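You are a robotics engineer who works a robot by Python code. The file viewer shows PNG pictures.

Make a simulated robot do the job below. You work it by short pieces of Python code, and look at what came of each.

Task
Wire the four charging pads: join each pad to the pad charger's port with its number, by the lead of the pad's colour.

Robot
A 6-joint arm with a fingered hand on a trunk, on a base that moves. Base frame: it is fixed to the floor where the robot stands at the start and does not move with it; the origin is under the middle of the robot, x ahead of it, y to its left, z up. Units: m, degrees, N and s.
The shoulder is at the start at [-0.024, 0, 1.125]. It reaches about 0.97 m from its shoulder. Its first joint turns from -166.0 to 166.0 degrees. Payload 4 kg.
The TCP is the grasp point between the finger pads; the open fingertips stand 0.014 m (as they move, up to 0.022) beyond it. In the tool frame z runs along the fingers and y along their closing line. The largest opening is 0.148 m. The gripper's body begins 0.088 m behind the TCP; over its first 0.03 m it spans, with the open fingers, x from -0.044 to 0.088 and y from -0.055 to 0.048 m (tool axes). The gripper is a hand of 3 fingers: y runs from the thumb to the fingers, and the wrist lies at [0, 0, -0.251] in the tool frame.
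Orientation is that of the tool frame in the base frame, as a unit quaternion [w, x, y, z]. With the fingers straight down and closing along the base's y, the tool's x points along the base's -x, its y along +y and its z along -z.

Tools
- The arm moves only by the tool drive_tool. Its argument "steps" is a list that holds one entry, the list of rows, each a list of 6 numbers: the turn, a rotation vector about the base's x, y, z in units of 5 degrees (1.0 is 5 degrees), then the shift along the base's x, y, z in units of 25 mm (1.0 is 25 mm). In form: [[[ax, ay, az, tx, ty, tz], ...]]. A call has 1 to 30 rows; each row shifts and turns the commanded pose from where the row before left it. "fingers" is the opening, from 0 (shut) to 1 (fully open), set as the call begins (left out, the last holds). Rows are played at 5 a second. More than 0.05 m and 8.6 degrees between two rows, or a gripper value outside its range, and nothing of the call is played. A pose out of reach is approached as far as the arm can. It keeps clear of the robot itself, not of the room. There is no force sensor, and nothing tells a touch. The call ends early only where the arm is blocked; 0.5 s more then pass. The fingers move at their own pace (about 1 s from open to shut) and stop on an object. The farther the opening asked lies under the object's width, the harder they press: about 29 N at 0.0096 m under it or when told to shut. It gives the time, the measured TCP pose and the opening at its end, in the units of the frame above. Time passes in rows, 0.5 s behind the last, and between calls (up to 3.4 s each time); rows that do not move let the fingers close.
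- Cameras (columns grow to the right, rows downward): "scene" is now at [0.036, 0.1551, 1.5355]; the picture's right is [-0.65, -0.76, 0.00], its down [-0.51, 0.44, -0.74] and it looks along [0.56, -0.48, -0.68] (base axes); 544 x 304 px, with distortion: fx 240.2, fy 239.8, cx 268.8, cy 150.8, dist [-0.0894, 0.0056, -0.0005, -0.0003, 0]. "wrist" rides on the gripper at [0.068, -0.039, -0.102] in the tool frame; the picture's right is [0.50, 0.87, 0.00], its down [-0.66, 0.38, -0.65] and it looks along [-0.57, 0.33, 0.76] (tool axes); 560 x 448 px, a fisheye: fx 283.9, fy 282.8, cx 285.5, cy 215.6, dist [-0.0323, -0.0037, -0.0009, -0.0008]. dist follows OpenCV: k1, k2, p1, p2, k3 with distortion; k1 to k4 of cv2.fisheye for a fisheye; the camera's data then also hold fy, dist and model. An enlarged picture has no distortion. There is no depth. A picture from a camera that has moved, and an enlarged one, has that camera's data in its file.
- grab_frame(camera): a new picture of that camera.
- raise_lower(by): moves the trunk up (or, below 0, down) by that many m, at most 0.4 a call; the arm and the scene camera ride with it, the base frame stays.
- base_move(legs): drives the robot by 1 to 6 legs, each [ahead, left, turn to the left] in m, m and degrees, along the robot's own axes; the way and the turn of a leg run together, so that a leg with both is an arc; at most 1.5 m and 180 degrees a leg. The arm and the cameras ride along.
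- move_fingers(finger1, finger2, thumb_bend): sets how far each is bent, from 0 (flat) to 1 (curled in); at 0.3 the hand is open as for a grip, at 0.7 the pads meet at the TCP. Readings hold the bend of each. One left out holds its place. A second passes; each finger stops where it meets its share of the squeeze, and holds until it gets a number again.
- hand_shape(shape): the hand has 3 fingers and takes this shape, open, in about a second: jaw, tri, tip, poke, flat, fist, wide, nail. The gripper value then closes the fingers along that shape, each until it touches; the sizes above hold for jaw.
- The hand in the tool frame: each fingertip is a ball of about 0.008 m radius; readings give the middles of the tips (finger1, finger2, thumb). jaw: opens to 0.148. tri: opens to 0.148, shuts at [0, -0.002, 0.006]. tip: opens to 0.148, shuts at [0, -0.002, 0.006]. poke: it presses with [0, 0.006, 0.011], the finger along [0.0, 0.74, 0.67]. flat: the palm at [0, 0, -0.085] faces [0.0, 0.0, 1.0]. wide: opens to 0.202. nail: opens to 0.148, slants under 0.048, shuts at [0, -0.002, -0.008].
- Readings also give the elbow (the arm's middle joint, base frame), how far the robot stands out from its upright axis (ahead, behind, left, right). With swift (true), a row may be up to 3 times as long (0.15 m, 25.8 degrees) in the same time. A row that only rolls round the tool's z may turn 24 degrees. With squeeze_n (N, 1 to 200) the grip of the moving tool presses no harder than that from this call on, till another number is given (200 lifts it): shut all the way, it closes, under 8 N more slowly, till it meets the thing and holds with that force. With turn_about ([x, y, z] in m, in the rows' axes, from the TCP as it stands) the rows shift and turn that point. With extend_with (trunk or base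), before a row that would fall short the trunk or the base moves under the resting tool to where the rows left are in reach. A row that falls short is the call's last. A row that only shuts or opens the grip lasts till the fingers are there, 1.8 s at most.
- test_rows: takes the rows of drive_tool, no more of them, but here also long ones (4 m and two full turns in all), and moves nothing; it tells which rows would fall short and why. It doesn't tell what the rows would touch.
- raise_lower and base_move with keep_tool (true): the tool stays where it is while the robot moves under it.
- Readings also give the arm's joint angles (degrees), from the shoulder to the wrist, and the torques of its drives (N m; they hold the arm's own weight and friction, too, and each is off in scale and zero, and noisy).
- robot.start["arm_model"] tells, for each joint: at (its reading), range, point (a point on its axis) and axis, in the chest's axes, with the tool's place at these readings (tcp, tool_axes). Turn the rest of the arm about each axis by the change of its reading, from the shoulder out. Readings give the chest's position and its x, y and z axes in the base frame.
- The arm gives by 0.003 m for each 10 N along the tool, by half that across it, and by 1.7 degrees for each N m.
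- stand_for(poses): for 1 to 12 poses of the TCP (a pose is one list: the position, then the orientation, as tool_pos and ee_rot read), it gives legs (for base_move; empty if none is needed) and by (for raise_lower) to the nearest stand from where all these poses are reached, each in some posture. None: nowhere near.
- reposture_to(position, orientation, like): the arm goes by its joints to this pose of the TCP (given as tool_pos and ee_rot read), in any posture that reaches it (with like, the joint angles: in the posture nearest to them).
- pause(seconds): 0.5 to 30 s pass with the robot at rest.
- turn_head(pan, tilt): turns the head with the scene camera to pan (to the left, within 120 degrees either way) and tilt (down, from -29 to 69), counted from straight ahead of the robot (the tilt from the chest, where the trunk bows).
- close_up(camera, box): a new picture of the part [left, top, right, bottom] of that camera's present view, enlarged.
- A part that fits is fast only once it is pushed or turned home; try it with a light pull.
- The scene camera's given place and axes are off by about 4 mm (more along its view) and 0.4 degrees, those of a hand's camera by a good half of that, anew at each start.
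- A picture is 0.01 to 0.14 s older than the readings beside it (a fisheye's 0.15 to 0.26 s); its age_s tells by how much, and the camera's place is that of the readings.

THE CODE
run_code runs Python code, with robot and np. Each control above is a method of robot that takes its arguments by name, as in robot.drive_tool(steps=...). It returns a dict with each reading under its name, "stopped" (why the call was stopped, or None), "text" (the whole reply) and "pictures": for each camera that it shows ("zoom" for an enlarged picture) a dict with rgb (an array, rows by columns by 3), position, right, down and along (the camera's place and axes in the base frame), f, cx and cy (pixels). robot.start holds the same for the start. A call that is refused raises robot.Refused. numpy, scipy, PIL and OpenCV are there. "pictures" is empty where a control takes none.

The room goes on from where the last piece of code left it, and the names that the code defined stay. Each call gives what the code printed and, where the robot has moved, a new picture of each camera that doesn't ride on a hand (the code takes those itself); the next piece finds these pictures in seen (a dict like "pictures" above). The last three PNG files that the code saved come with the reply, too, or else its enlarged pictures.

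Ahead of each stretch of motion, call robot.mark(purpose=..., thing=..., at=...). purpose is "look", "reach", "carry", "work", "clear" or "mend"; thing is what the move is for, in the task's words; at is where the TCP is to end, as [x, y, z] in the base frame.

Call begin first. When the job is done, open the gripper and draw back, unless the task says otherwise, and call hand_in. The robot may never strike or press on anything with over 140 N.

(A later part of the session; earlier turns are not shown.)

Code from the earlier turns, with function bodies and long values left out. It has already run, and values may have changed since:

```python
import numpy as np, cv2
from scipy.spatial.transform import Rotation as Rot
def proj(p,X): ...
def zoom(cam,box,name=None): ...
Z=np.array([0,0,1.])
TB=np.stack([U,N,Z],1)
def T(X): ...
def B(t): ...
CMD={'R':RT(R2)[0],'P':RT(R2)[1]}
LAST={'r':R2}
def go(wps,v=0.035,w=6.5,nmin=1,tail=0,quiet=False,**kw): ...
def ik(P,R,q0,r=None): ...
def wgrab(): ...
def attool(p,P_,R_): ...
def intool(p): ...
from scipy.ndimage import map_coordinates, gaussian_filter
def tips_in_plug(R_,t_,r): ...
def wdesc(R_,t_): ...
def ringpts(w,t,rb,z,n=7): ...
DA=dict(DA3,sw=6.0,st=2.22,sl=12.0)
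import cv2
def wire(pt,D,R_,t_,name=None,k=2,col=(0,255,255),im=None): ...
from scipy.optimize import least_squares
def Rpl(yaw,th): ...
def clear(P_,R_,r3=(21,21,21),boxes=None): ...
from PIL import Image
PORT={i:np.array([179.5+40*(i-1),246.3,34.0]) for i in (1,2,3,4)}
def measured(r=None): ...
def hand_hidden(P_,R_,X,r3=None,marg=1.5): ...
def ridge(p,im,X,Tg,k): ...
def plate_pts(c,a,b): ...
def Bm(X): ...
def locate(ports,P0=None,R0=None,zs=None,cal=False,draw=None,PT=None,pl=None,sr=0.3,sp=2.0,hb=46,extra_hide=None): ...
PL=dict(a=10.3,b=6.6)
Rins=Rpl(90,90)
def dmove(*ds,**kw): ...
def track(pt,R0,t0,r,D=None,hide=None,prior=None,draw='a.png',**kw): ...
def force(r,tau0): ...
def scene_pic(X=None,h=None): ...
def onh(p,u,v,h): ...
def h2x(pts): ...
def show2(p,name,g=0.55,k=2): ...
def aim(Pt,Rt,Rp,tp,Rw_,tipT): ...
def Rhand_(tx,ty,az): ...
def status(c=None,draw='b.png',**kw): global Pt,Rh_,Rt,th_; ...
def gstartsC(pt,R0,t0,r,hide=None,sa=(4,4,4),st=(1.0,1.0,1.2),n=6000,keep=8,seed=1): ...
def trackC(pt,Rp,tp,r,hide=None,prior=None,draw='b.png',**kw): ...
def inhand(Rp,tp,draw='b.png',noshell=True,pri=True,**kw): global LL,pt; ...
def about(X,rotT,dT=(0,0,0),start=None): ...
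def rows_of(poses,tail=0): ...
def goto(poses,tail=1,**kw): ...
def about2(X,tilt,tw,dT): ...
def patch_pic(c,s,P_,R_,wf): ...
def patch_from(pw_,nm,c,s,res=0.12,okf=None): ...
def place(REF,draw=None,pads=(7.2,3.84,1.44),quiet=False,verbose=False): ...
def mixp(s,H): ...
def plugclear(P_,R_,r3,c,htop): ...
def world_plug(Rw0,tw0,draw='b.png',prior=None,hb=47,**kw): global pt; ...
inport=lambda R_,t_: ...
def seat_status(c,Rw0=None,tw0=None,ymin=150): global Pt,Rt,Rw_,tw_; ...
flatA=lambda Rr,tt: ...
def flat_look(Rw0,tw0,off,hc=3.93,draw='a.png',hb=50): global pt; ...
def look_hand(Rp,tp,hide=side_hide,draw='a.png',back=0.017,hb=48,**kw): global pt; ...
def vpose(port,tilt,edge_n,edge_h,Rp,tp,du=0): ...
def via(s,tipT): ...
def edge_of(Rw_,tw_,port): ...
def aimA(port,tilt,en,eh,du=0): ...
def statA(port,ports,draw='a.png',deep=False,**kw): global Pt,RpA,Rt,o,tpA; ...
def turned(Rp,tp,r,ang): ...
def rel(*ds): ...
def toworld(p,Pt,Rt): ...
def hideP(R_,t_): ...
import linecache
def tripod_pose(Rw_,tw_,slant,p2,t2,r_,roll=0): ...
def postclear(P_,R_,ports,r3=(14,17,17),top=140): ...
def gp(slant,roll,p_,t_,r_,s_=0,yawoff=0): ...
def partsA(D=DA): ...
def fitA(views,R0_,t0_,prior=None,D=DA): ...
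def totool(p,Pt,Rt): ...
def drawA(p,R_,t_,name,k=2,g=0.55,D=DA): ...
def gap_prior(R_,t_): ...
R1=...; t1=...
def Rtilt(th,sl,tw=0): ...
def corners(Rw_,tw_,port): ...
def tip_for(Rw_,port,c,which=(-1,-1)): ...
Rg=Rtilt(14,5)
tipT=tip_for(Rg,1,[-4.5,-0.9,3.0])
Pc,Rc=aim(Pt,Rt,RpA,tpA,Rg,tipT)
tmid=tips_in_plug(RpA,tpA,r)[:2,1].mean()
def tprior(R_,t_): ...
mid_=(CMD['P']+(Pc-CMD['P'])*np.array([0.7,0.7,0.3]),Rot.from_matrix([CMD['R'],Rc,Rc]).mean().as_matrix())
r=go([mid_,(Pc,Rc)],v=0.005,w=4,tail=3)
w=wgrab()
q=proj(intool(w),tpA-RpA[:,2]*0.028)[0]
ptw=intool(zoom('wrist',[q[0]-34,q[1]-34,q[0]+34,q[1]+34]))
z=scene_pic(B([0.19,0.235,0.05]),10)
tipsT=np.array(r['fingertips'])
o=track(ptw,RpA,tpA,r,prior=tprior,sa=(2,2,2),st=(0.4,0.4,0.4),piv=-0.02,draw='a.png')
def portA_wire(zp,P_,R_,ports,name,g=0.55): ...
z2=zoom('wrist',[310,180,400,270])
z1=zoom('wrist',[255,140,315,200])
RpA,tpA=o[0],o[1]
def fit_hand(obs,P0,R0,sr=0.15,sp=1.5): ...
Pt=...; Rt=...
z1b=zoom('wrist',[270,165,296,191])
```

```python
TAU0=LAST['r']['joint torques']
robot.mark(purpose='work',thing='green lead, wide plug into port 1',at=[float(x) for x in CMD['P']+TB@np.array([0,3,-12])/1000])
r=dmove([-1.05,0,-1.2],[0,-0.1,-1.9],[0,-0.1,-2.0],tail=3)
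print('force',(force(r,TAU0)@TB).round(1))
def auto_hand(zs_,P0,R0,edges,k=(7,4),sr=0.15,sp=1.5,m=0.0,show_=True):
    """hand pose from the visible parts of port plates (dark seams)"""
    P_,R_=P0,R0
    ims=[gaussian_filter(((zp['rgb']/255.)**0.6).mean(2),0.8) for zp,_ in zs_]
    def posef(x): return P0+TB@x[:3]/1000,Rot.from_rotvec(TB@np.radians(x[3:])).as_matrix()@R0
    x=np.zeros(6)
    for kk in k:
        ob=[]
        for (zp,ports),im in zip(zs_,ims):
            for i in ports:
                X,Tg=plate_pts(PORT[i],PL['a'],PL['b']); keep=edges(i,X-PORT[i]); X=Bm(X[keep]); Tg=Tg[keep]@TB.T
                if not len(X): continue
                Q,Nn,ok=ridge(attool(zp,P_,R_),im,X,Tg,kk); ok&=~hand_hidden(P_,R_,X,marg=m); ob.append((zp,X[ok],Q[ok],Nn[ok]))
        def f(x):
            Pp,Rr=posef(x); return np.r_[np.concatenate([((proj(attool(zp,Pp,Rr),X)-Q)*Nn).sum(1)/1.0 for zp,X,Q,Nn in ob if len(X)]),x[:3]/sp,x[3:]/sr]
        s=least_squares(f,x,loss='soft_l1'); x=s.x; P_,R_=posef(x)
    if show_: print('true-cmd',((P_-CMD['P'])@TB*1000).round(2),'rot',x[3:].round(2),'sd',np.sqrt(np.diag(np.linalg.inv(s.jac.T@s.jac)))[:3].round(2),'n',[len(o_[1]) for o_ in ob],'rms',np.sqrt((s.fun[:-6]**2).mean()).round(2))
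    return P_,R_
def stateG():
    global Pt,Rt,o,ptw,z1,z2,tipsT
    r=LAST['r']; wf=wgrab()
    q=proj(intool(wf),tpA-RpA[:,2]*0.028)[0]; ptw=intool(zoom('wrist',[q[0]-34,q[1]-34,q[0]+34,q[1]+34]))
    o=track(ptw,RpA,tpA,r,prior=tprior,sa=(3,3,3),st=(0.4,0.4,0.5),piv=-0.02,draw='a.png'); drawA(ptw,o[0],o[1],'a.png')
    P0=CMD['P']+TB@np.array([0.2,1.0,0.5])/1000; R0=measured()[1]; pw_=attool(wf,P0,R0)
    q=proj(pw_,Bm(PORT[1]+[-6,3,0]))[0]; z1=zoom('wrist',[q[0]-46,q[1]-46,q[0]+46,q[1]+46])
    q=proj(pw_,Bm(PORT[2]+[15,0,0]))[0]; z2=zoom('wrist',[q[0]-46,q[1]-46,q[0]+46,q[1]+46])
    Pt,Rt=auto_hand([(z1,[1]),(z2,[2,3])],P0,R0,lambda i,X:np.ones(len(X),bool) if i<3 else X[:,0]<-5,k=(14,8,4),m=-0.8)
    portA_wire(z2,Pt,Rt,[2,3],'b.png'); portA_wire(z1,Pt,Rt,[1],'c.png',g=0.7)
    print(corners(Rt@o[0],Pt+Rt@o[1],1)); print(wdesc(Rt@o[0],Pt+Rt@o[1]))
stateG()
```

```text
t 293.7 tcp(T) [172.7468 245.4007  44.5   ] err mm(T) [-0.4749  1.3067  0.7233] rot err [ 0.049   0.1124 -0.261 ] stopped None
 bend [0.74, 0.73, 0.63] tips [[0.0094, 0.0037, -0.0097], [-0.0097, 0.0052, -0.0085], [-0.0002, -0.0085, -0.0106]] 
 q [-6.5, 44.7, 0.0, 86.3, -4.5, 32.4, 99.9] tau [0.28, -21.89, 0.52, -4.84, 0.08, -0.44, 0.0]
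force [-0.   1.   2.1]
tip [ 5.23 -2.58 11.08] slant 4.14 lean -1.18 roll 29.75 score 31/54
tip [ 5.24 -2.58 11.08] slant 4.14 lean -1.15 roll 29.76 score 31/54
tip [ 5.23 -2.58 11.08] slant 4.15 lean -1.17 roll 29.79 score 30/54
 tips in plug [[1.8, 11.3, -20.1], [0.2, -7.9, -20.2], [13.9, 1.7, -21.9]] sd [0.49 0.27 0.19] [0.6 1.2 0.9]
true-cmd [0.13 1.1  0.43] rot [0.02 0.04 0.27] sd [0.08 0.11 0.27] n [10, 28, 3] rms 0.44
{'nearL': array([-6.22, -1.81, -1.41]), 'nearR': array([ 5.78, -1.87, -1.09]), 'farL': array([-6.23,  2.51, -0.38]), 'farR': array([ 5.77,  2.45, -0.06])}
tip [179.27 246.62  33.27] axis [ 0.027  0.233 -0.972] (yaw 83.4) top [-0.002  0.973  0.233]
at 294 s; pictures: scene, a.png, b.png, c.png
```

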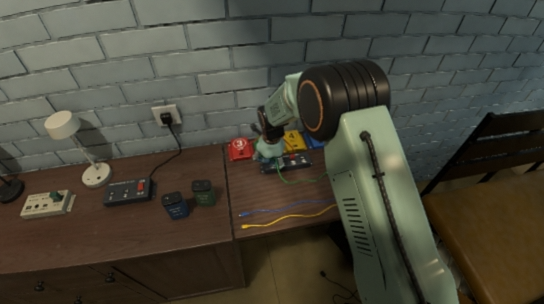

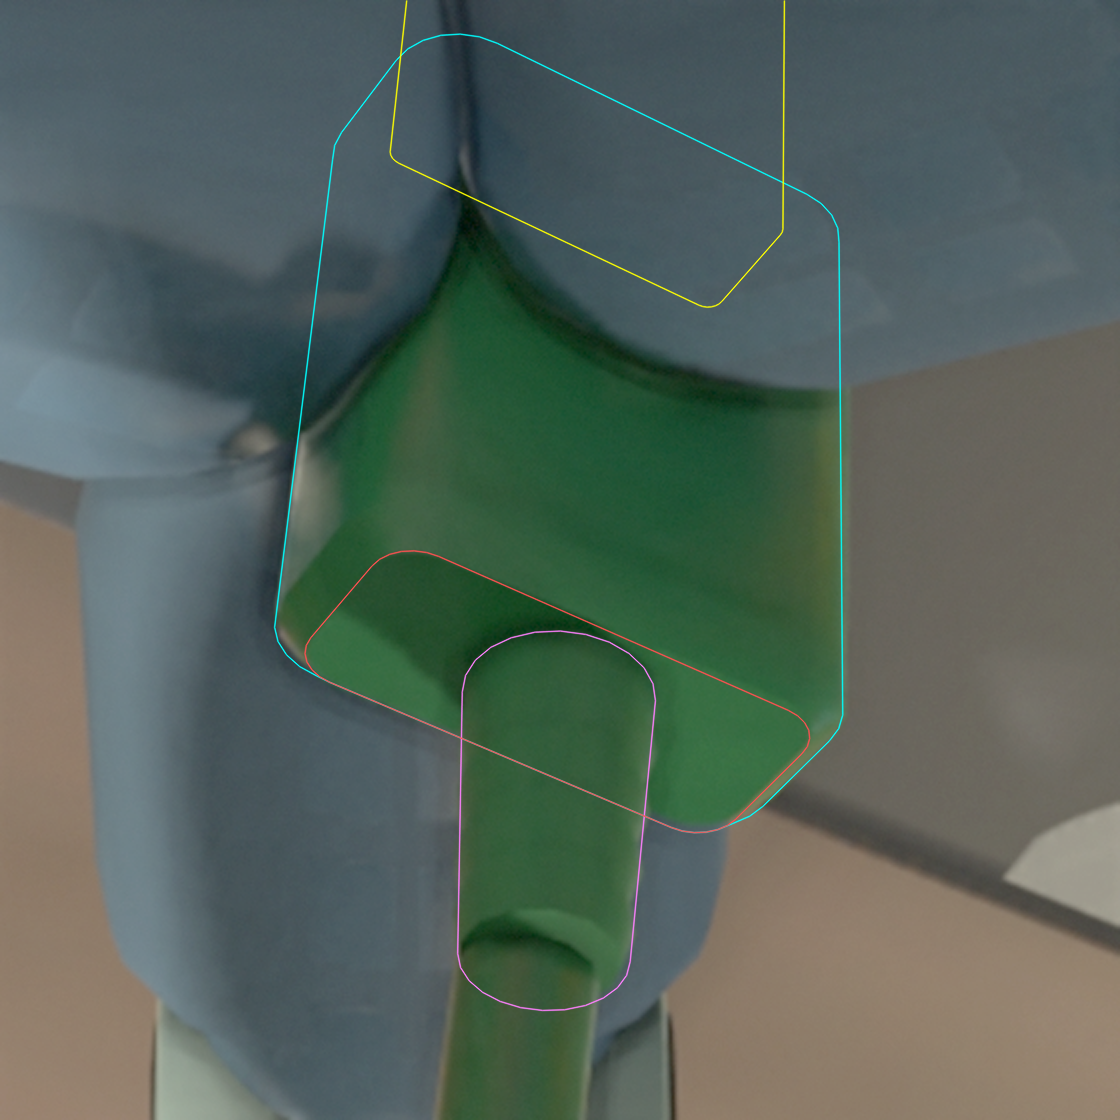

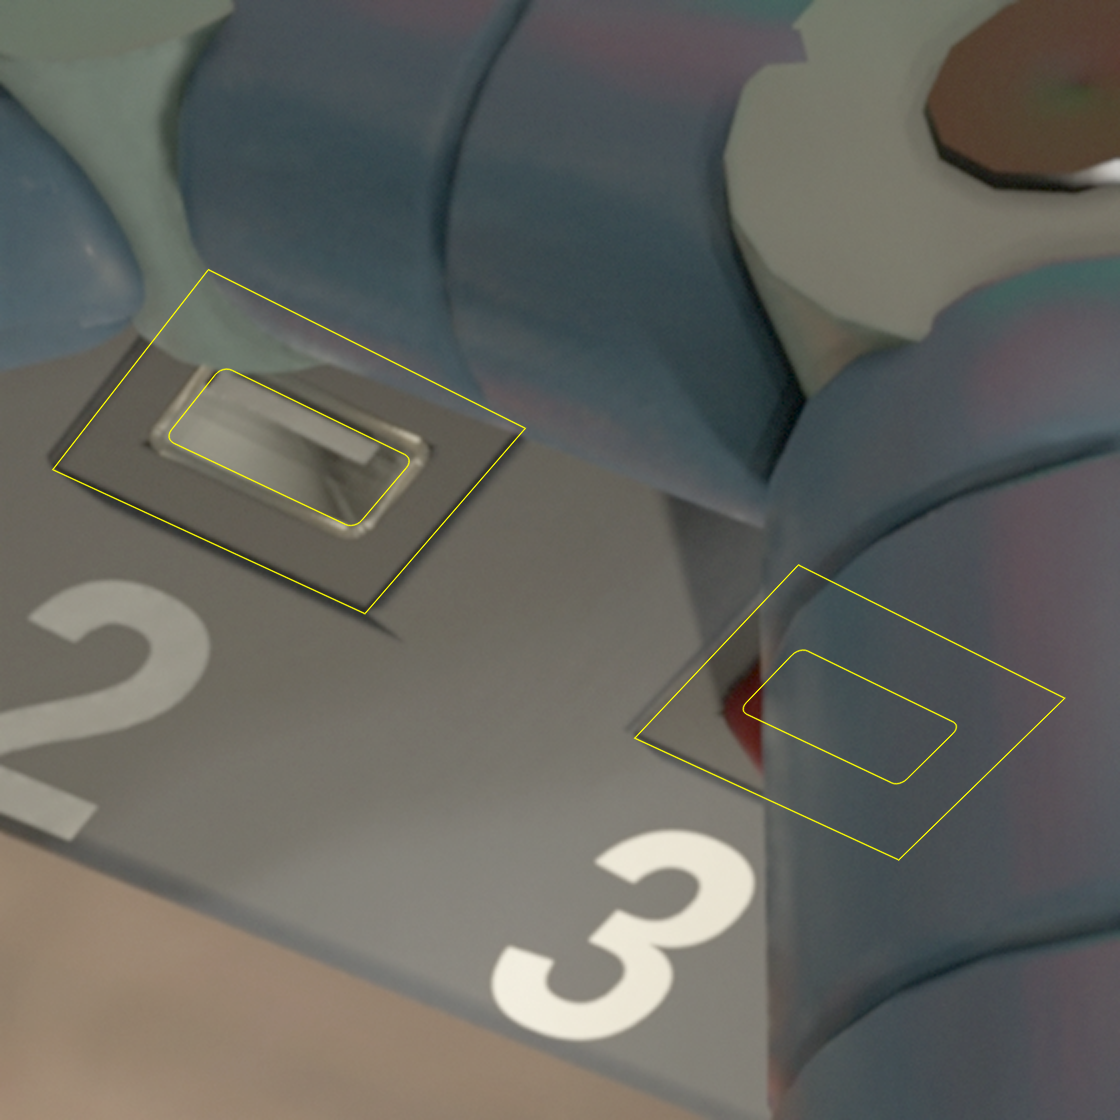

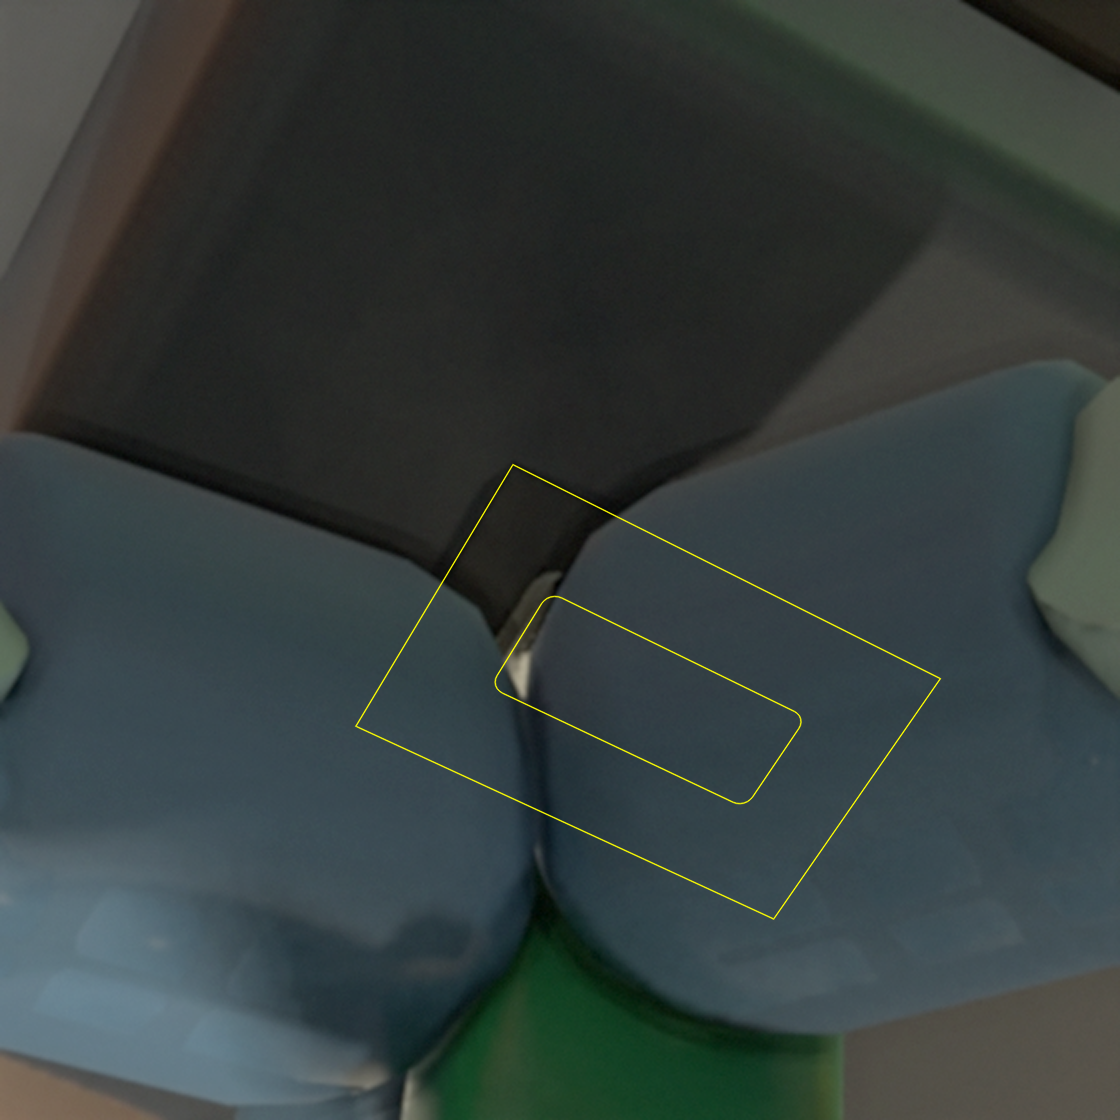

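```python
RpA,tpA=o[0],o[1]
poses=[aim(Pt,Rt,RpA,tpA,Rtilt(th,sl),PORT[1]+np.array(c)) for th,sl,c in ((11.5,1.2,(-0.1,-0.1,-1.3)),(8.5,0.8,(0,-0.2,-1.9)),(5.5,0.4,(0,-0.2,-2.5)),(2.5,0,(0,-0.1,-3.1)),(0.5,0,(0,0,-3.8)))]
r=goto(poses,tail=3)
print('force',(force(r,TAU0)@TB).round(1))
stateG()
z=scene_pic(B([0.19,0.235,0.05]),10); drawA(totool(z,Pt,Rt),o[0],o[1],'b.png');
```

```text
t 295.4 tcp(T) [173.8305 246.9868  40.9   ] err mm(T) [ 0.0819  0.7147 -0.007 ] rot err [-0.0884 -0.0864 -0.2716] stopped None
 bend [0.74, 0.73, 0.88] tips [[0.0094, 0.0037, -0.0097], [-0.0101, 0.004, -0.0097], [-0.0002, -0.0085, -0.0106]] 
 q [-5.4, 52.3, 0.0, 69.4, 0.6, 54.5, 94.8] tau [0.41, -23.44, 0.45, -4.71, 0.34, -0.31, -0.13]
force [-0.9  0.9  0.4]
tip [ 5.73 -3.13 10.88] slant 5.55 lean -0.36 roll 28.18 score 31/55
tip [ 5.68 -3.16 10.9 ] slant 5.61 lean -0.50 roll 28.21 score 31/56
tip [ 5.69 -3.15 10.9 ] slant 5.58 lean -0.47 roll 28.19 score 31/56
 tips in plug [[2.3, 11.2, -19.8], [1.4, -8.2, -21.5], [14.2, 1.4, -22.0]] sd [0.5  0.26 0.19] [0.6 1.2 0.8]
true-cmd [-0.76  0.74  1.39] rot [-0.02  0.19  0.09] sd [0.11 0.24 0.38] n [7, 32, 1] rms 1.1
{'nearL': array([-6.23, -2.21, -2.86]), 'nearR': array([ 5.76, -2.57, -2.56]), 'farL': array([-6.1 ,  2.23, -2.77]), 'farR': array([ 5.89,  1.87, -2.47])}
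tip [179.33 246.13  31.34] axis [ 0.025  0.02  -0.999] (yaw 38.2) top [0.029 0.999 0.021]
at 295 s; pictures: scene, a.png, c.png, b.png
```

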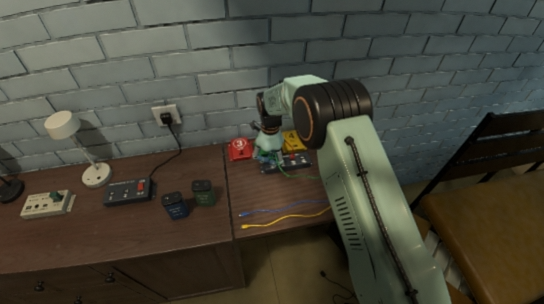

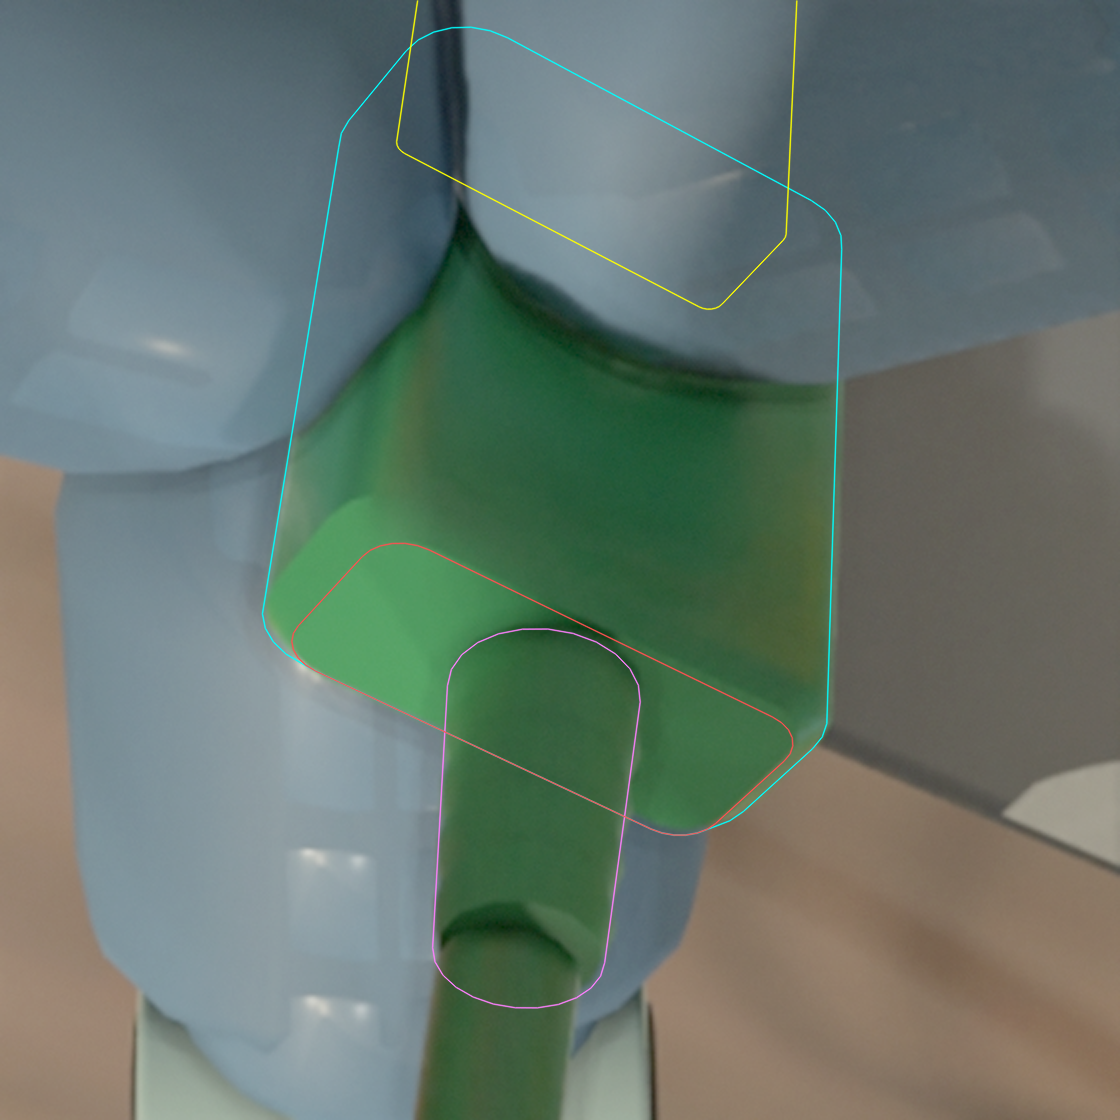

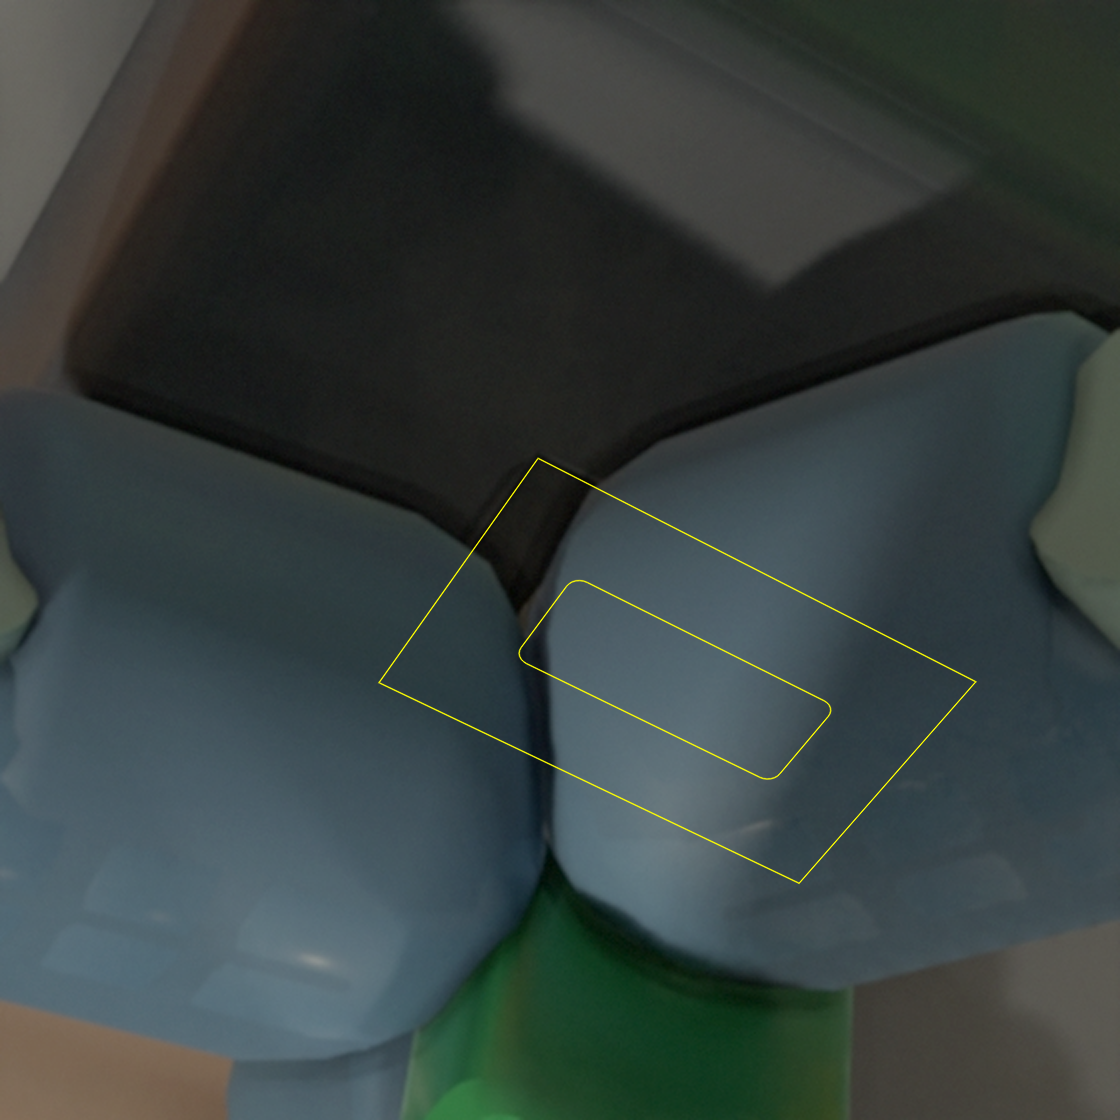

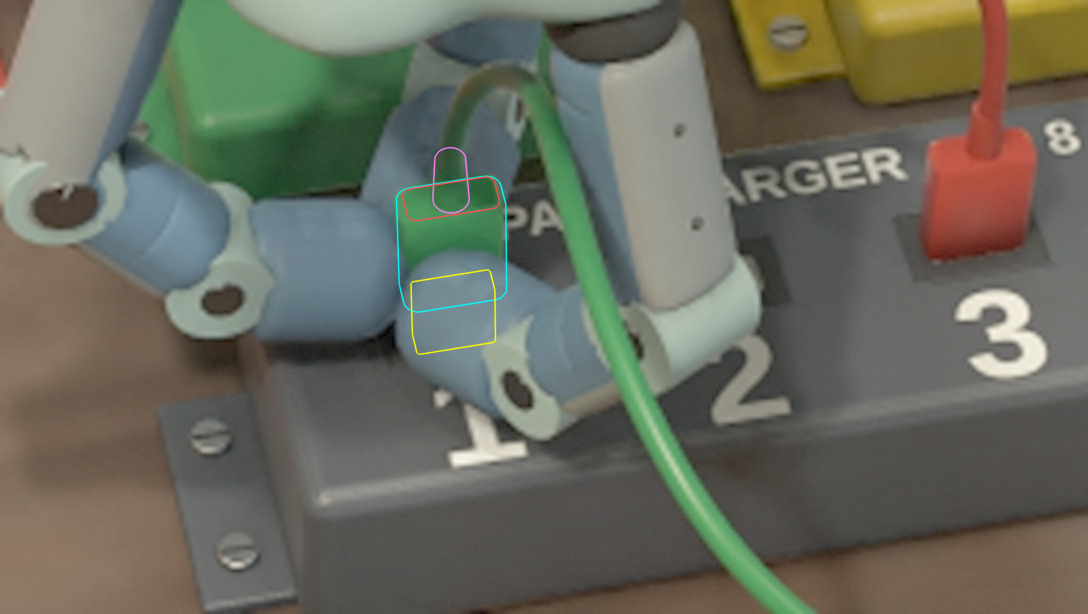

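```python
RpA,tpA=o[0],o[1]
r=dmove([0,0,-1.5],[0,0.2,-2.5],[0,0.3,-2.5],[0,0.2,-1.5],tail=3,fingers=0.0,squeeze_n=18)
print('force',(force(r,TAU0)@TB).round(1))
stateG()
z=scene_pic(B([0.215,0.235,0.04]),14); im=drawA(totool(z,Pt,Rt),o[0],o[1],None); wire(z,DA,Rins,Bm(PORT[3]+[0,0,-12])[0],'b.png',im=im);
```

```text
t 296.9 tcp(T) [172.5178 248.886   37.4   ] err mm(T) [-1.2308  1.9139  4.493 ] rot err [ 0.1207  0.0574 -0.3914] stopped None
 bend [0.74, 0.75, 0.89] tips [[0.0092, 0.0028, -0.0101], [-0.0097, 0.0031, -0.0097], [0.0002, -0.0072, -0.011]] 
 q [-5.4, 53.0, 0.0, 68.8, 0.6, 54.2, 94.7] tau [2.53, -19.22, -0.06, -3.85, -0.54, -0.5, -0.08]
force [ 1.  -2.2  5.8]
tip [ 7.75 -1.42  9.82] slant -0.43 lean 3.89 roll 29.47 score 35/51
tip [ 7.71 -1.48  9.87] slant -0.24 lean 3.72 roll 29.28 score 34/49
tip [ 5.95 -1.73 10.71] slant 0.99 lean -0.44 roll 30.53 score 33/50
 tips in plug [[3.6, 11.0, -20.6], [3.2, -7.9, -19.4], [13.5, 1.9, -21.7]] sd [0.45 0.28 0.27] [0.7 1.2 0.6]
true-cmd [-0.58  1.24 -0.59] rot [-0.03  0.02  0.06] sd [0.31 0.3  0.44] n [2, 17, 1] rms 1.64
{'nearL': array([ -5.1 ,  -3.54, -11.44]), 'nearR': array([  6.89,  -3.62, -10.98]), 'farL': array([ -5.05,   0.88, -11.9 ]), 'farR': array([  6.94,   0.8 , -11.44])}
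tip [180.42 244.93  22.56] axis [ 0.038 -0.104 -0.994] (yaw -70.0) top [ 0.01   0.995 -0.104]
at 297 s; pictures: scene, a.png, c.png, b.png
```

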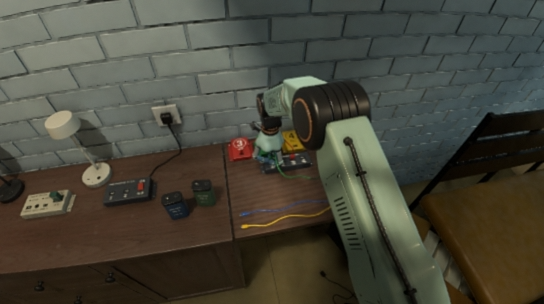

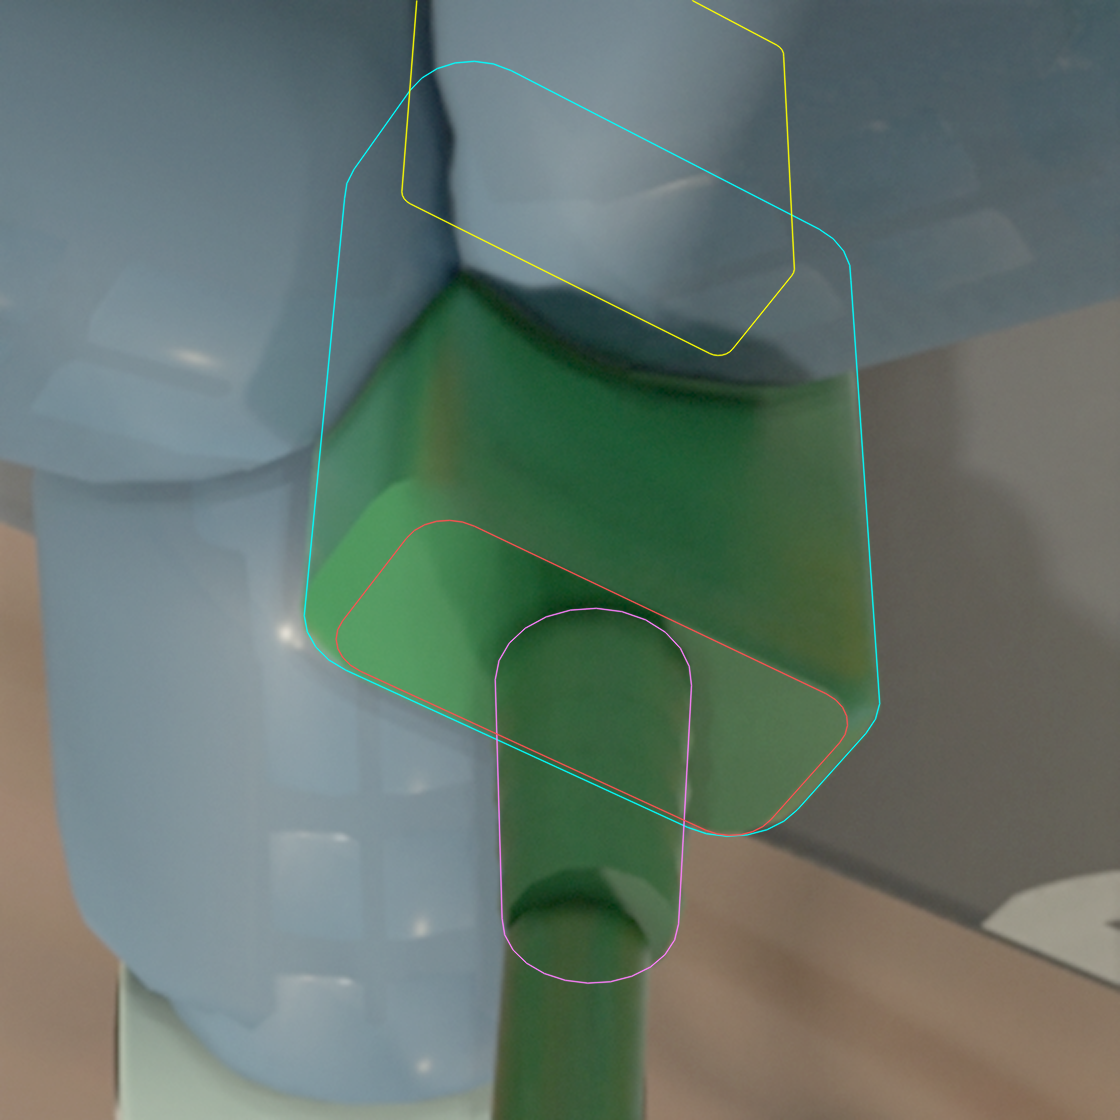

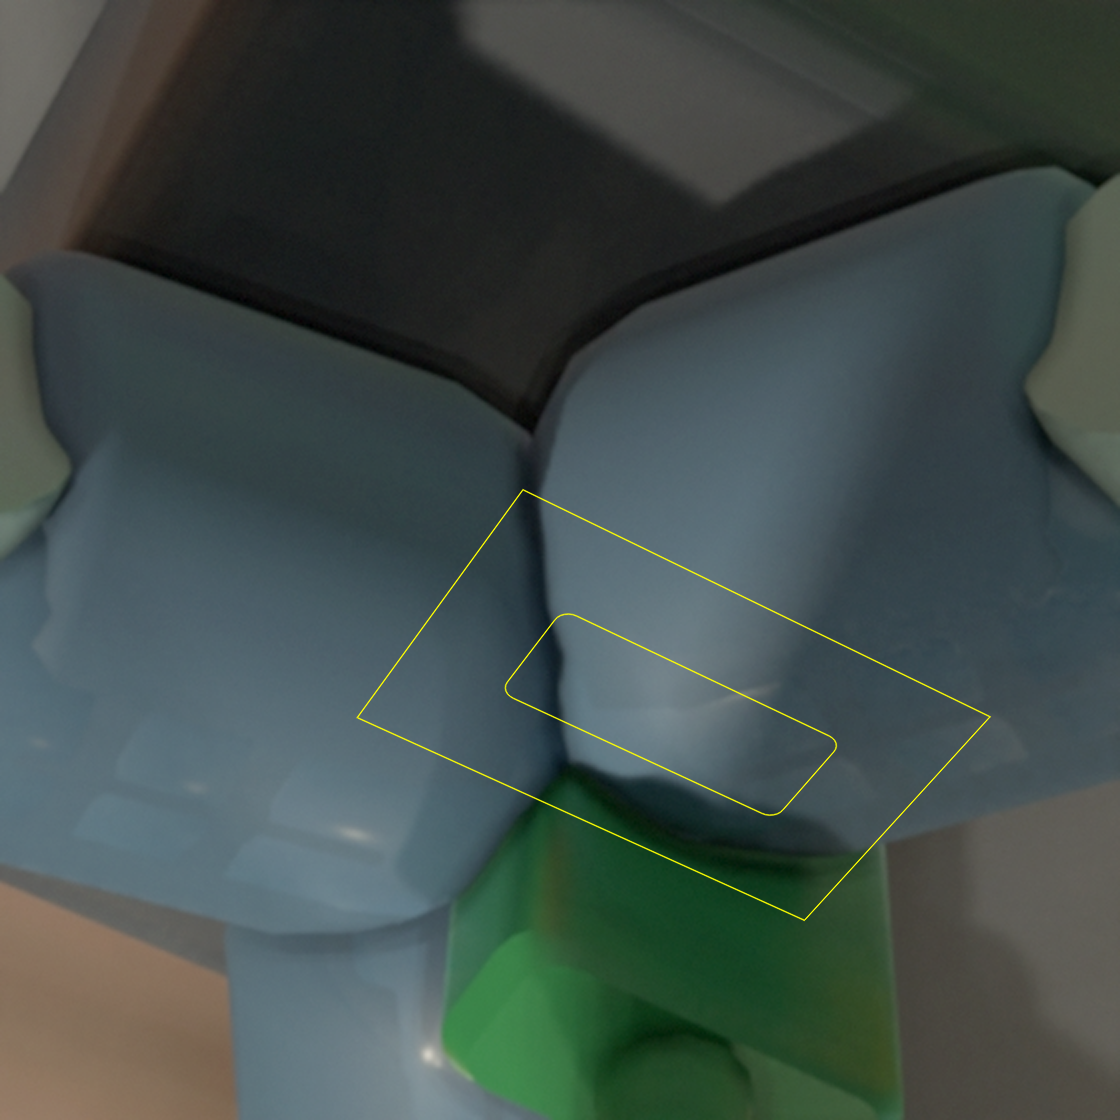

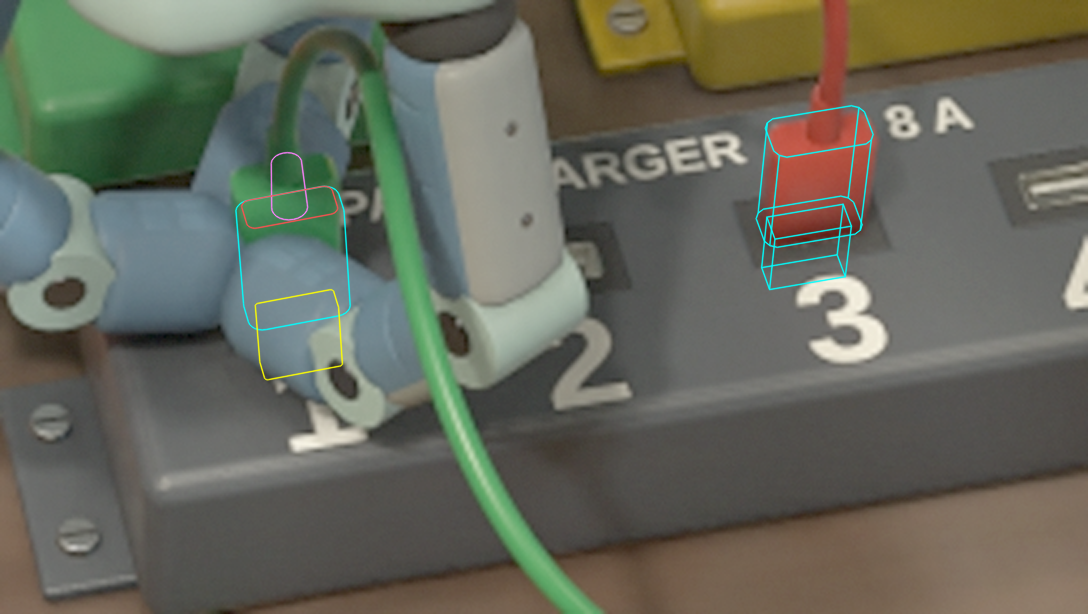

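```python
def stateG(port=1,nb=(2,3),back=0.028,sa=3):
    global Pt,Rt,o,ptw,z1,z2,z
    r=LAST['r']; wf=wgrab()
    q=proj(intool(wf),tpA-RpA[:,2]*back)[0]; ptw=intool(zoom('wrist',[q[0]-34,q[1]-34,q[0]+34,q[1]+34]))
    o=track(ptw,RpA,tpA,r,prior=tprior,sa=(sa,sa,3),st=(0.5,0.5,0.7),piv=-0.02,draw='a.png'); drawA(ptw,o[0],o[1],'a.png')
    P0,R0=measured(); P0=P0+TB@np.array([0,-0.3,0])/1000; pw_=attool(wf,P0,R0)
    q=proj(pw_,Bm(PORT[port]+[-6,3,0]))[0]; z1=zoom('wrist',[q[0]-46,q[1]-46,q[0]+46,q[1]+46])
    q=proj(pw_,Bm(PORT[nb[0]]+[15,0,0]))[0]; z2=zoom('wrist',[q[0]-46,q[1]-46,q[0]+46,q[1]+46])
    Pt,Rt=auto_hand([(z1,[port]),(z2,list(nb))],P0,R0,lambda i,X:np.ones(len(X),bool) if i!=3 else X[:,0]<-5,k=(14,8,4),m=-0.3,sp=0.8)
    portA_wire(z2,Pt,Rt,list(nb),'c.png')
    print(wdesc(Rt@o[0],Pt+Rt@o[1]))
    z=scene_pic(B([0.215,0.235,0.04]),14); drawA(totool(z,Pt,Rt),o[0],o[1],'b.png')
RpA,tpA=o[0],o[1]
stateG()
```

```text
tip [ 7.69 -1.43  9.85] slant -0.37 lean 3.74 roll 29.43 score 35/51
tip [ 7.71 -1.44  9.84] slant -0.37 lean 3.78 roll 29.42 score 35/51
tip [ 7.71 -1.43  9.85] slant -0.39 lean 3.78 roll 29.42 score 35/51
 tips in plug [[3.6, 11.0, -20.6], [3.2, -7.9, -19.5], [13.5, 1.9, -21.7]] sd [0.45 0.29 0.26] [0.7 1.1 0.6]
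true-cmd [0.6  1.03 3.39] rot [-0.03  0.15 -0.12] sd [0.32 0.38 0.49] n [1, 38, 4] rms 0.62
tip [181.52 244.74  26.49] axis [ 0.033 -0.102 -0.994] (yaw -71.8) top [ 0.014  0.995 -0.102]
at 297 s; pictures: a.png, c.png, b.png
```

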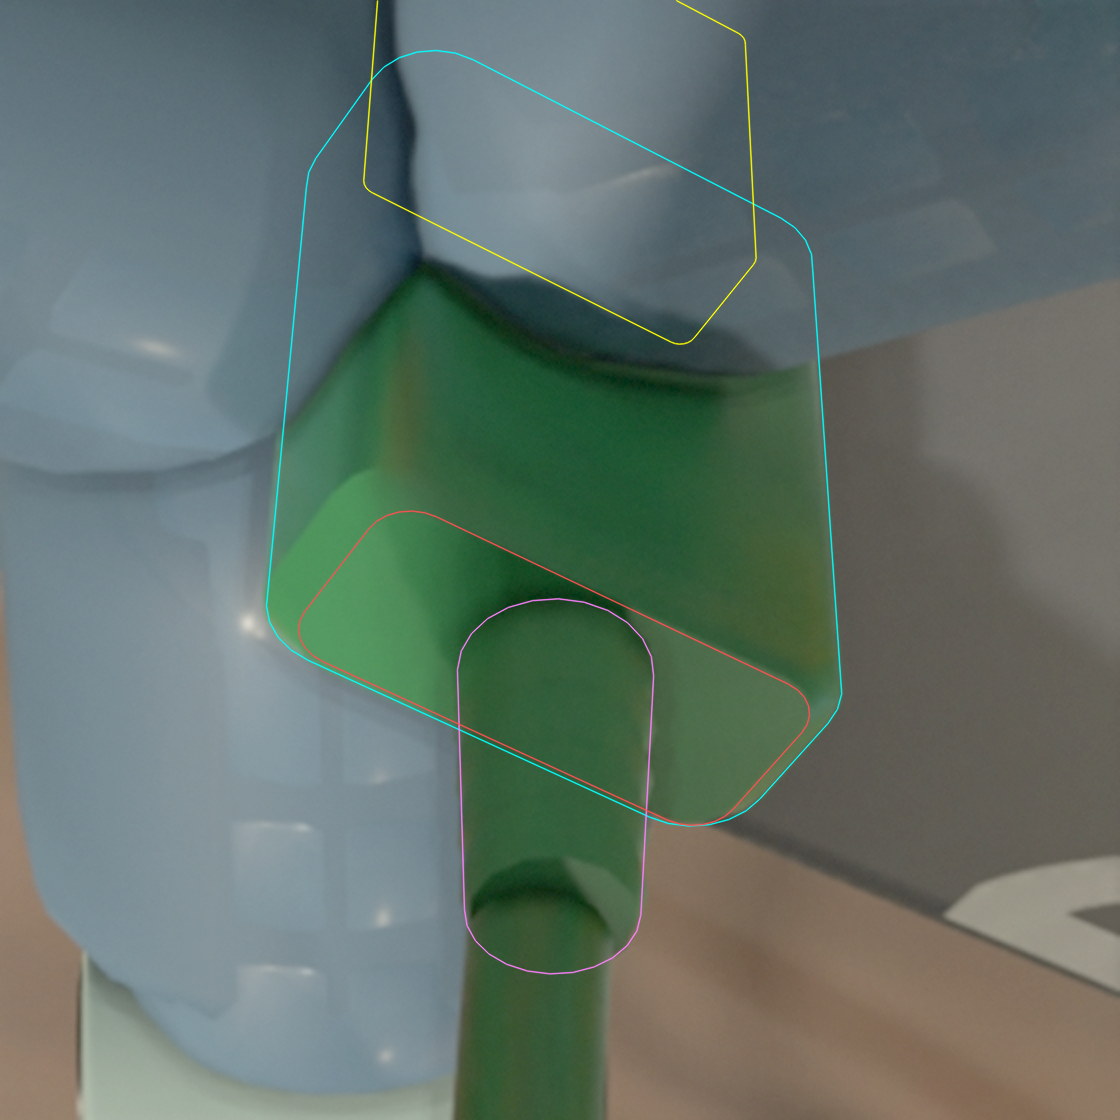

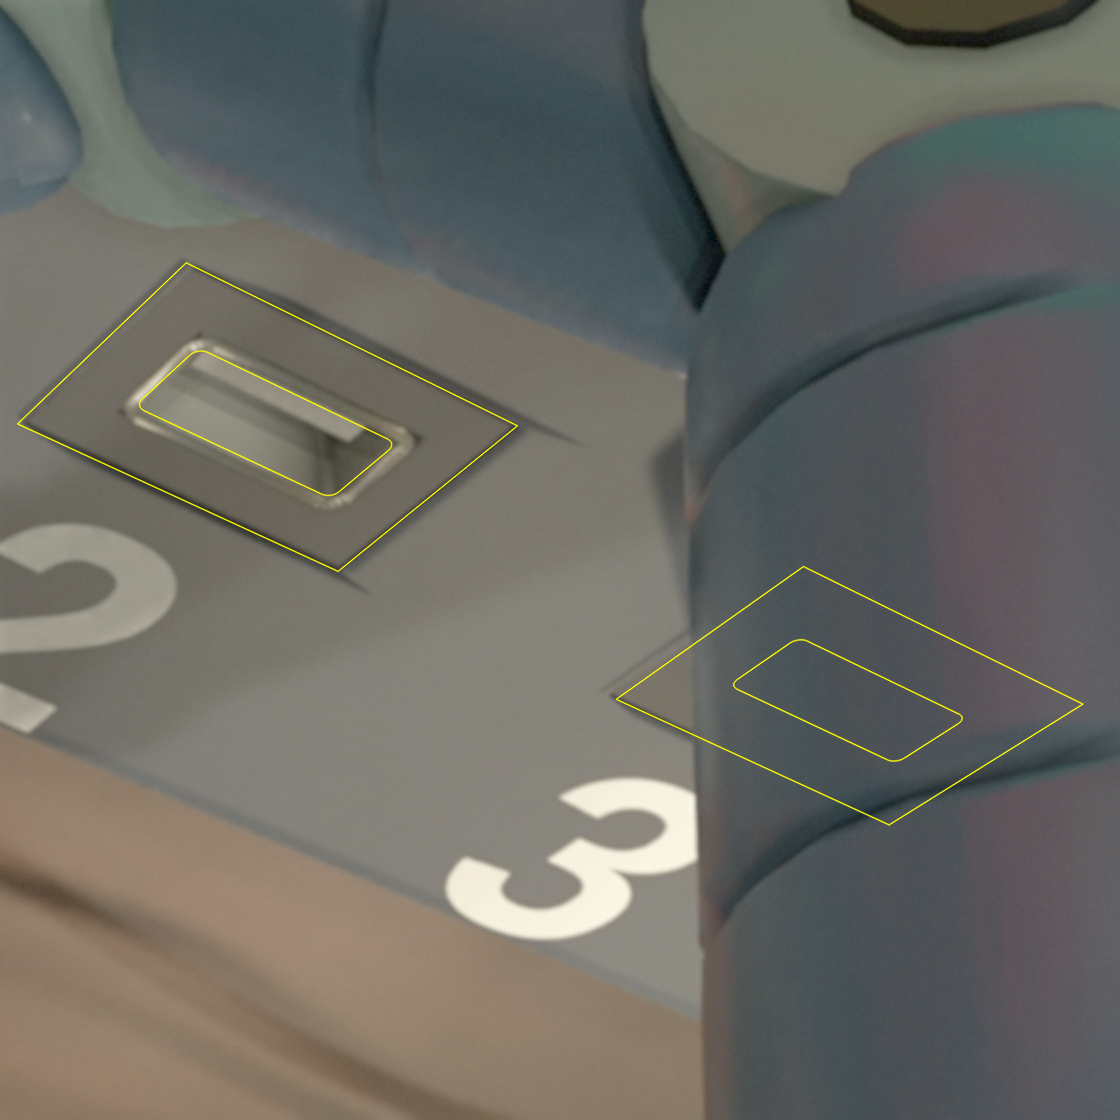

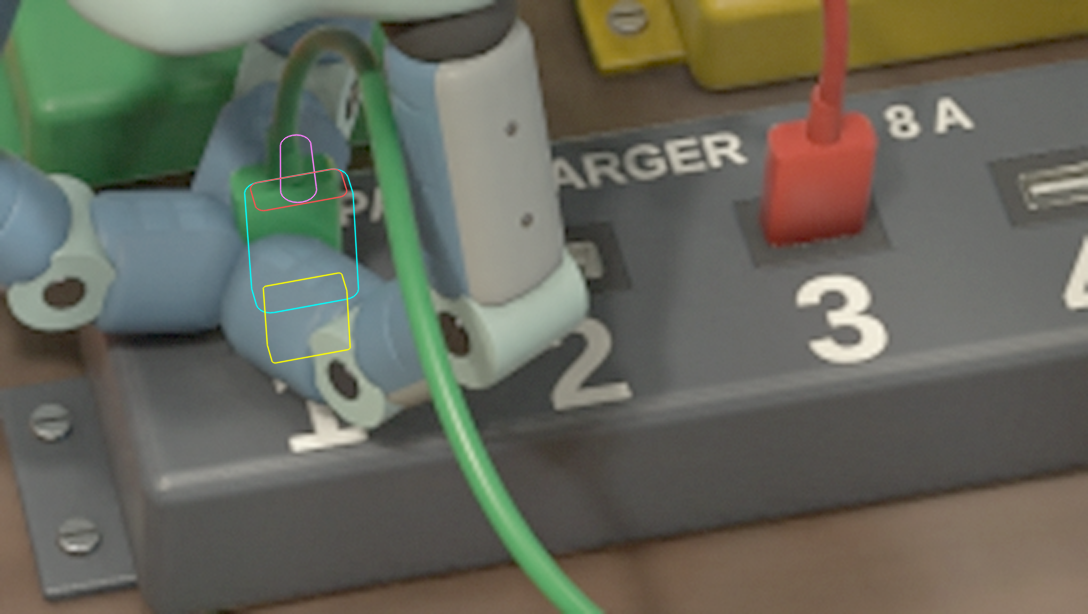

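```python
r=dmove([0,-1.2,-1.0],[0,-0.4,-2.0],[0,0,-2.5],[0,0.2,-2.5],tail=3)
print('force',(force(r,TAU0)@TB).round(1))
stateG(); Pm,Rm=measured(); print('by reading',wdesc(Rm@o[0],Pm+Rm@o[1]))
wire(z,DA,Rins,Bm(PORT[1]+[0,0,-12])[0],'b.png',im=wire(z,DA,Rins,Bm(PORT[3]+[0,0,-12])[0]));
```

```text
t 298.4 tcp(T) [174.3854 248.9341  32.8   ] err mm(T) [0.6368 3.3621 7.893 ] rot err [ 0.4815 -0.0008 -0.2619] stopped None
 bend [0.75, 0.75, 0.89] tips [[0.0087, 0.0019, -0.0102], [-0.0089, 0.0028, -0.0107], [0.0002, -0.0072, -0.011]] 
 q [-5.4, 53.2, 0.0, 69.2, 0.6, 53.2, 94.8] tau [2.02, -13.85, 0.32, -0.73, -0.36, -0.24, -0.05]
force [-0.8 -1.9 14.2]
tip [ 7.71 -1.72  8.59] slant 0.43 lean 4.18 roll 30.08 score 35/51
tip [ 7.72 -1.72  8.59] slant 0.43 lean 4.20 roll 30.08 score 35/51
tip [ 7.72 -1.72  8.59] slant 0.42 lean 4.20 roll 30.08 score 35/51
 tips in plug [[4.3, 10.5, -19.5], [3.5, -7.1, -19.4], [13.4, 2.0, -20.6]] sd [0.42 0.26 0.29] [0.7 1.2 0.8]
true-cmd [0.95 1.19 6.18] rot [-0.04  0.18 -0.1 ] sd [0.28 0.31 0.48] n [1, 47, 0] rms 0.76
tip [182.07 243.88  22.5 ] axis [ 0.048 -0.088 -0.995] (yaw -61.3) top [ 0.001  0.996 -0.088]
by reading tip [181.79 246.08  24.24] axis [ 0.051 -0.087 -0.995] (yaw -59.4) top [-0.001  0.996 -0.087]
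at 298 s; pictures: scene, a.png, c.png, b.png
```

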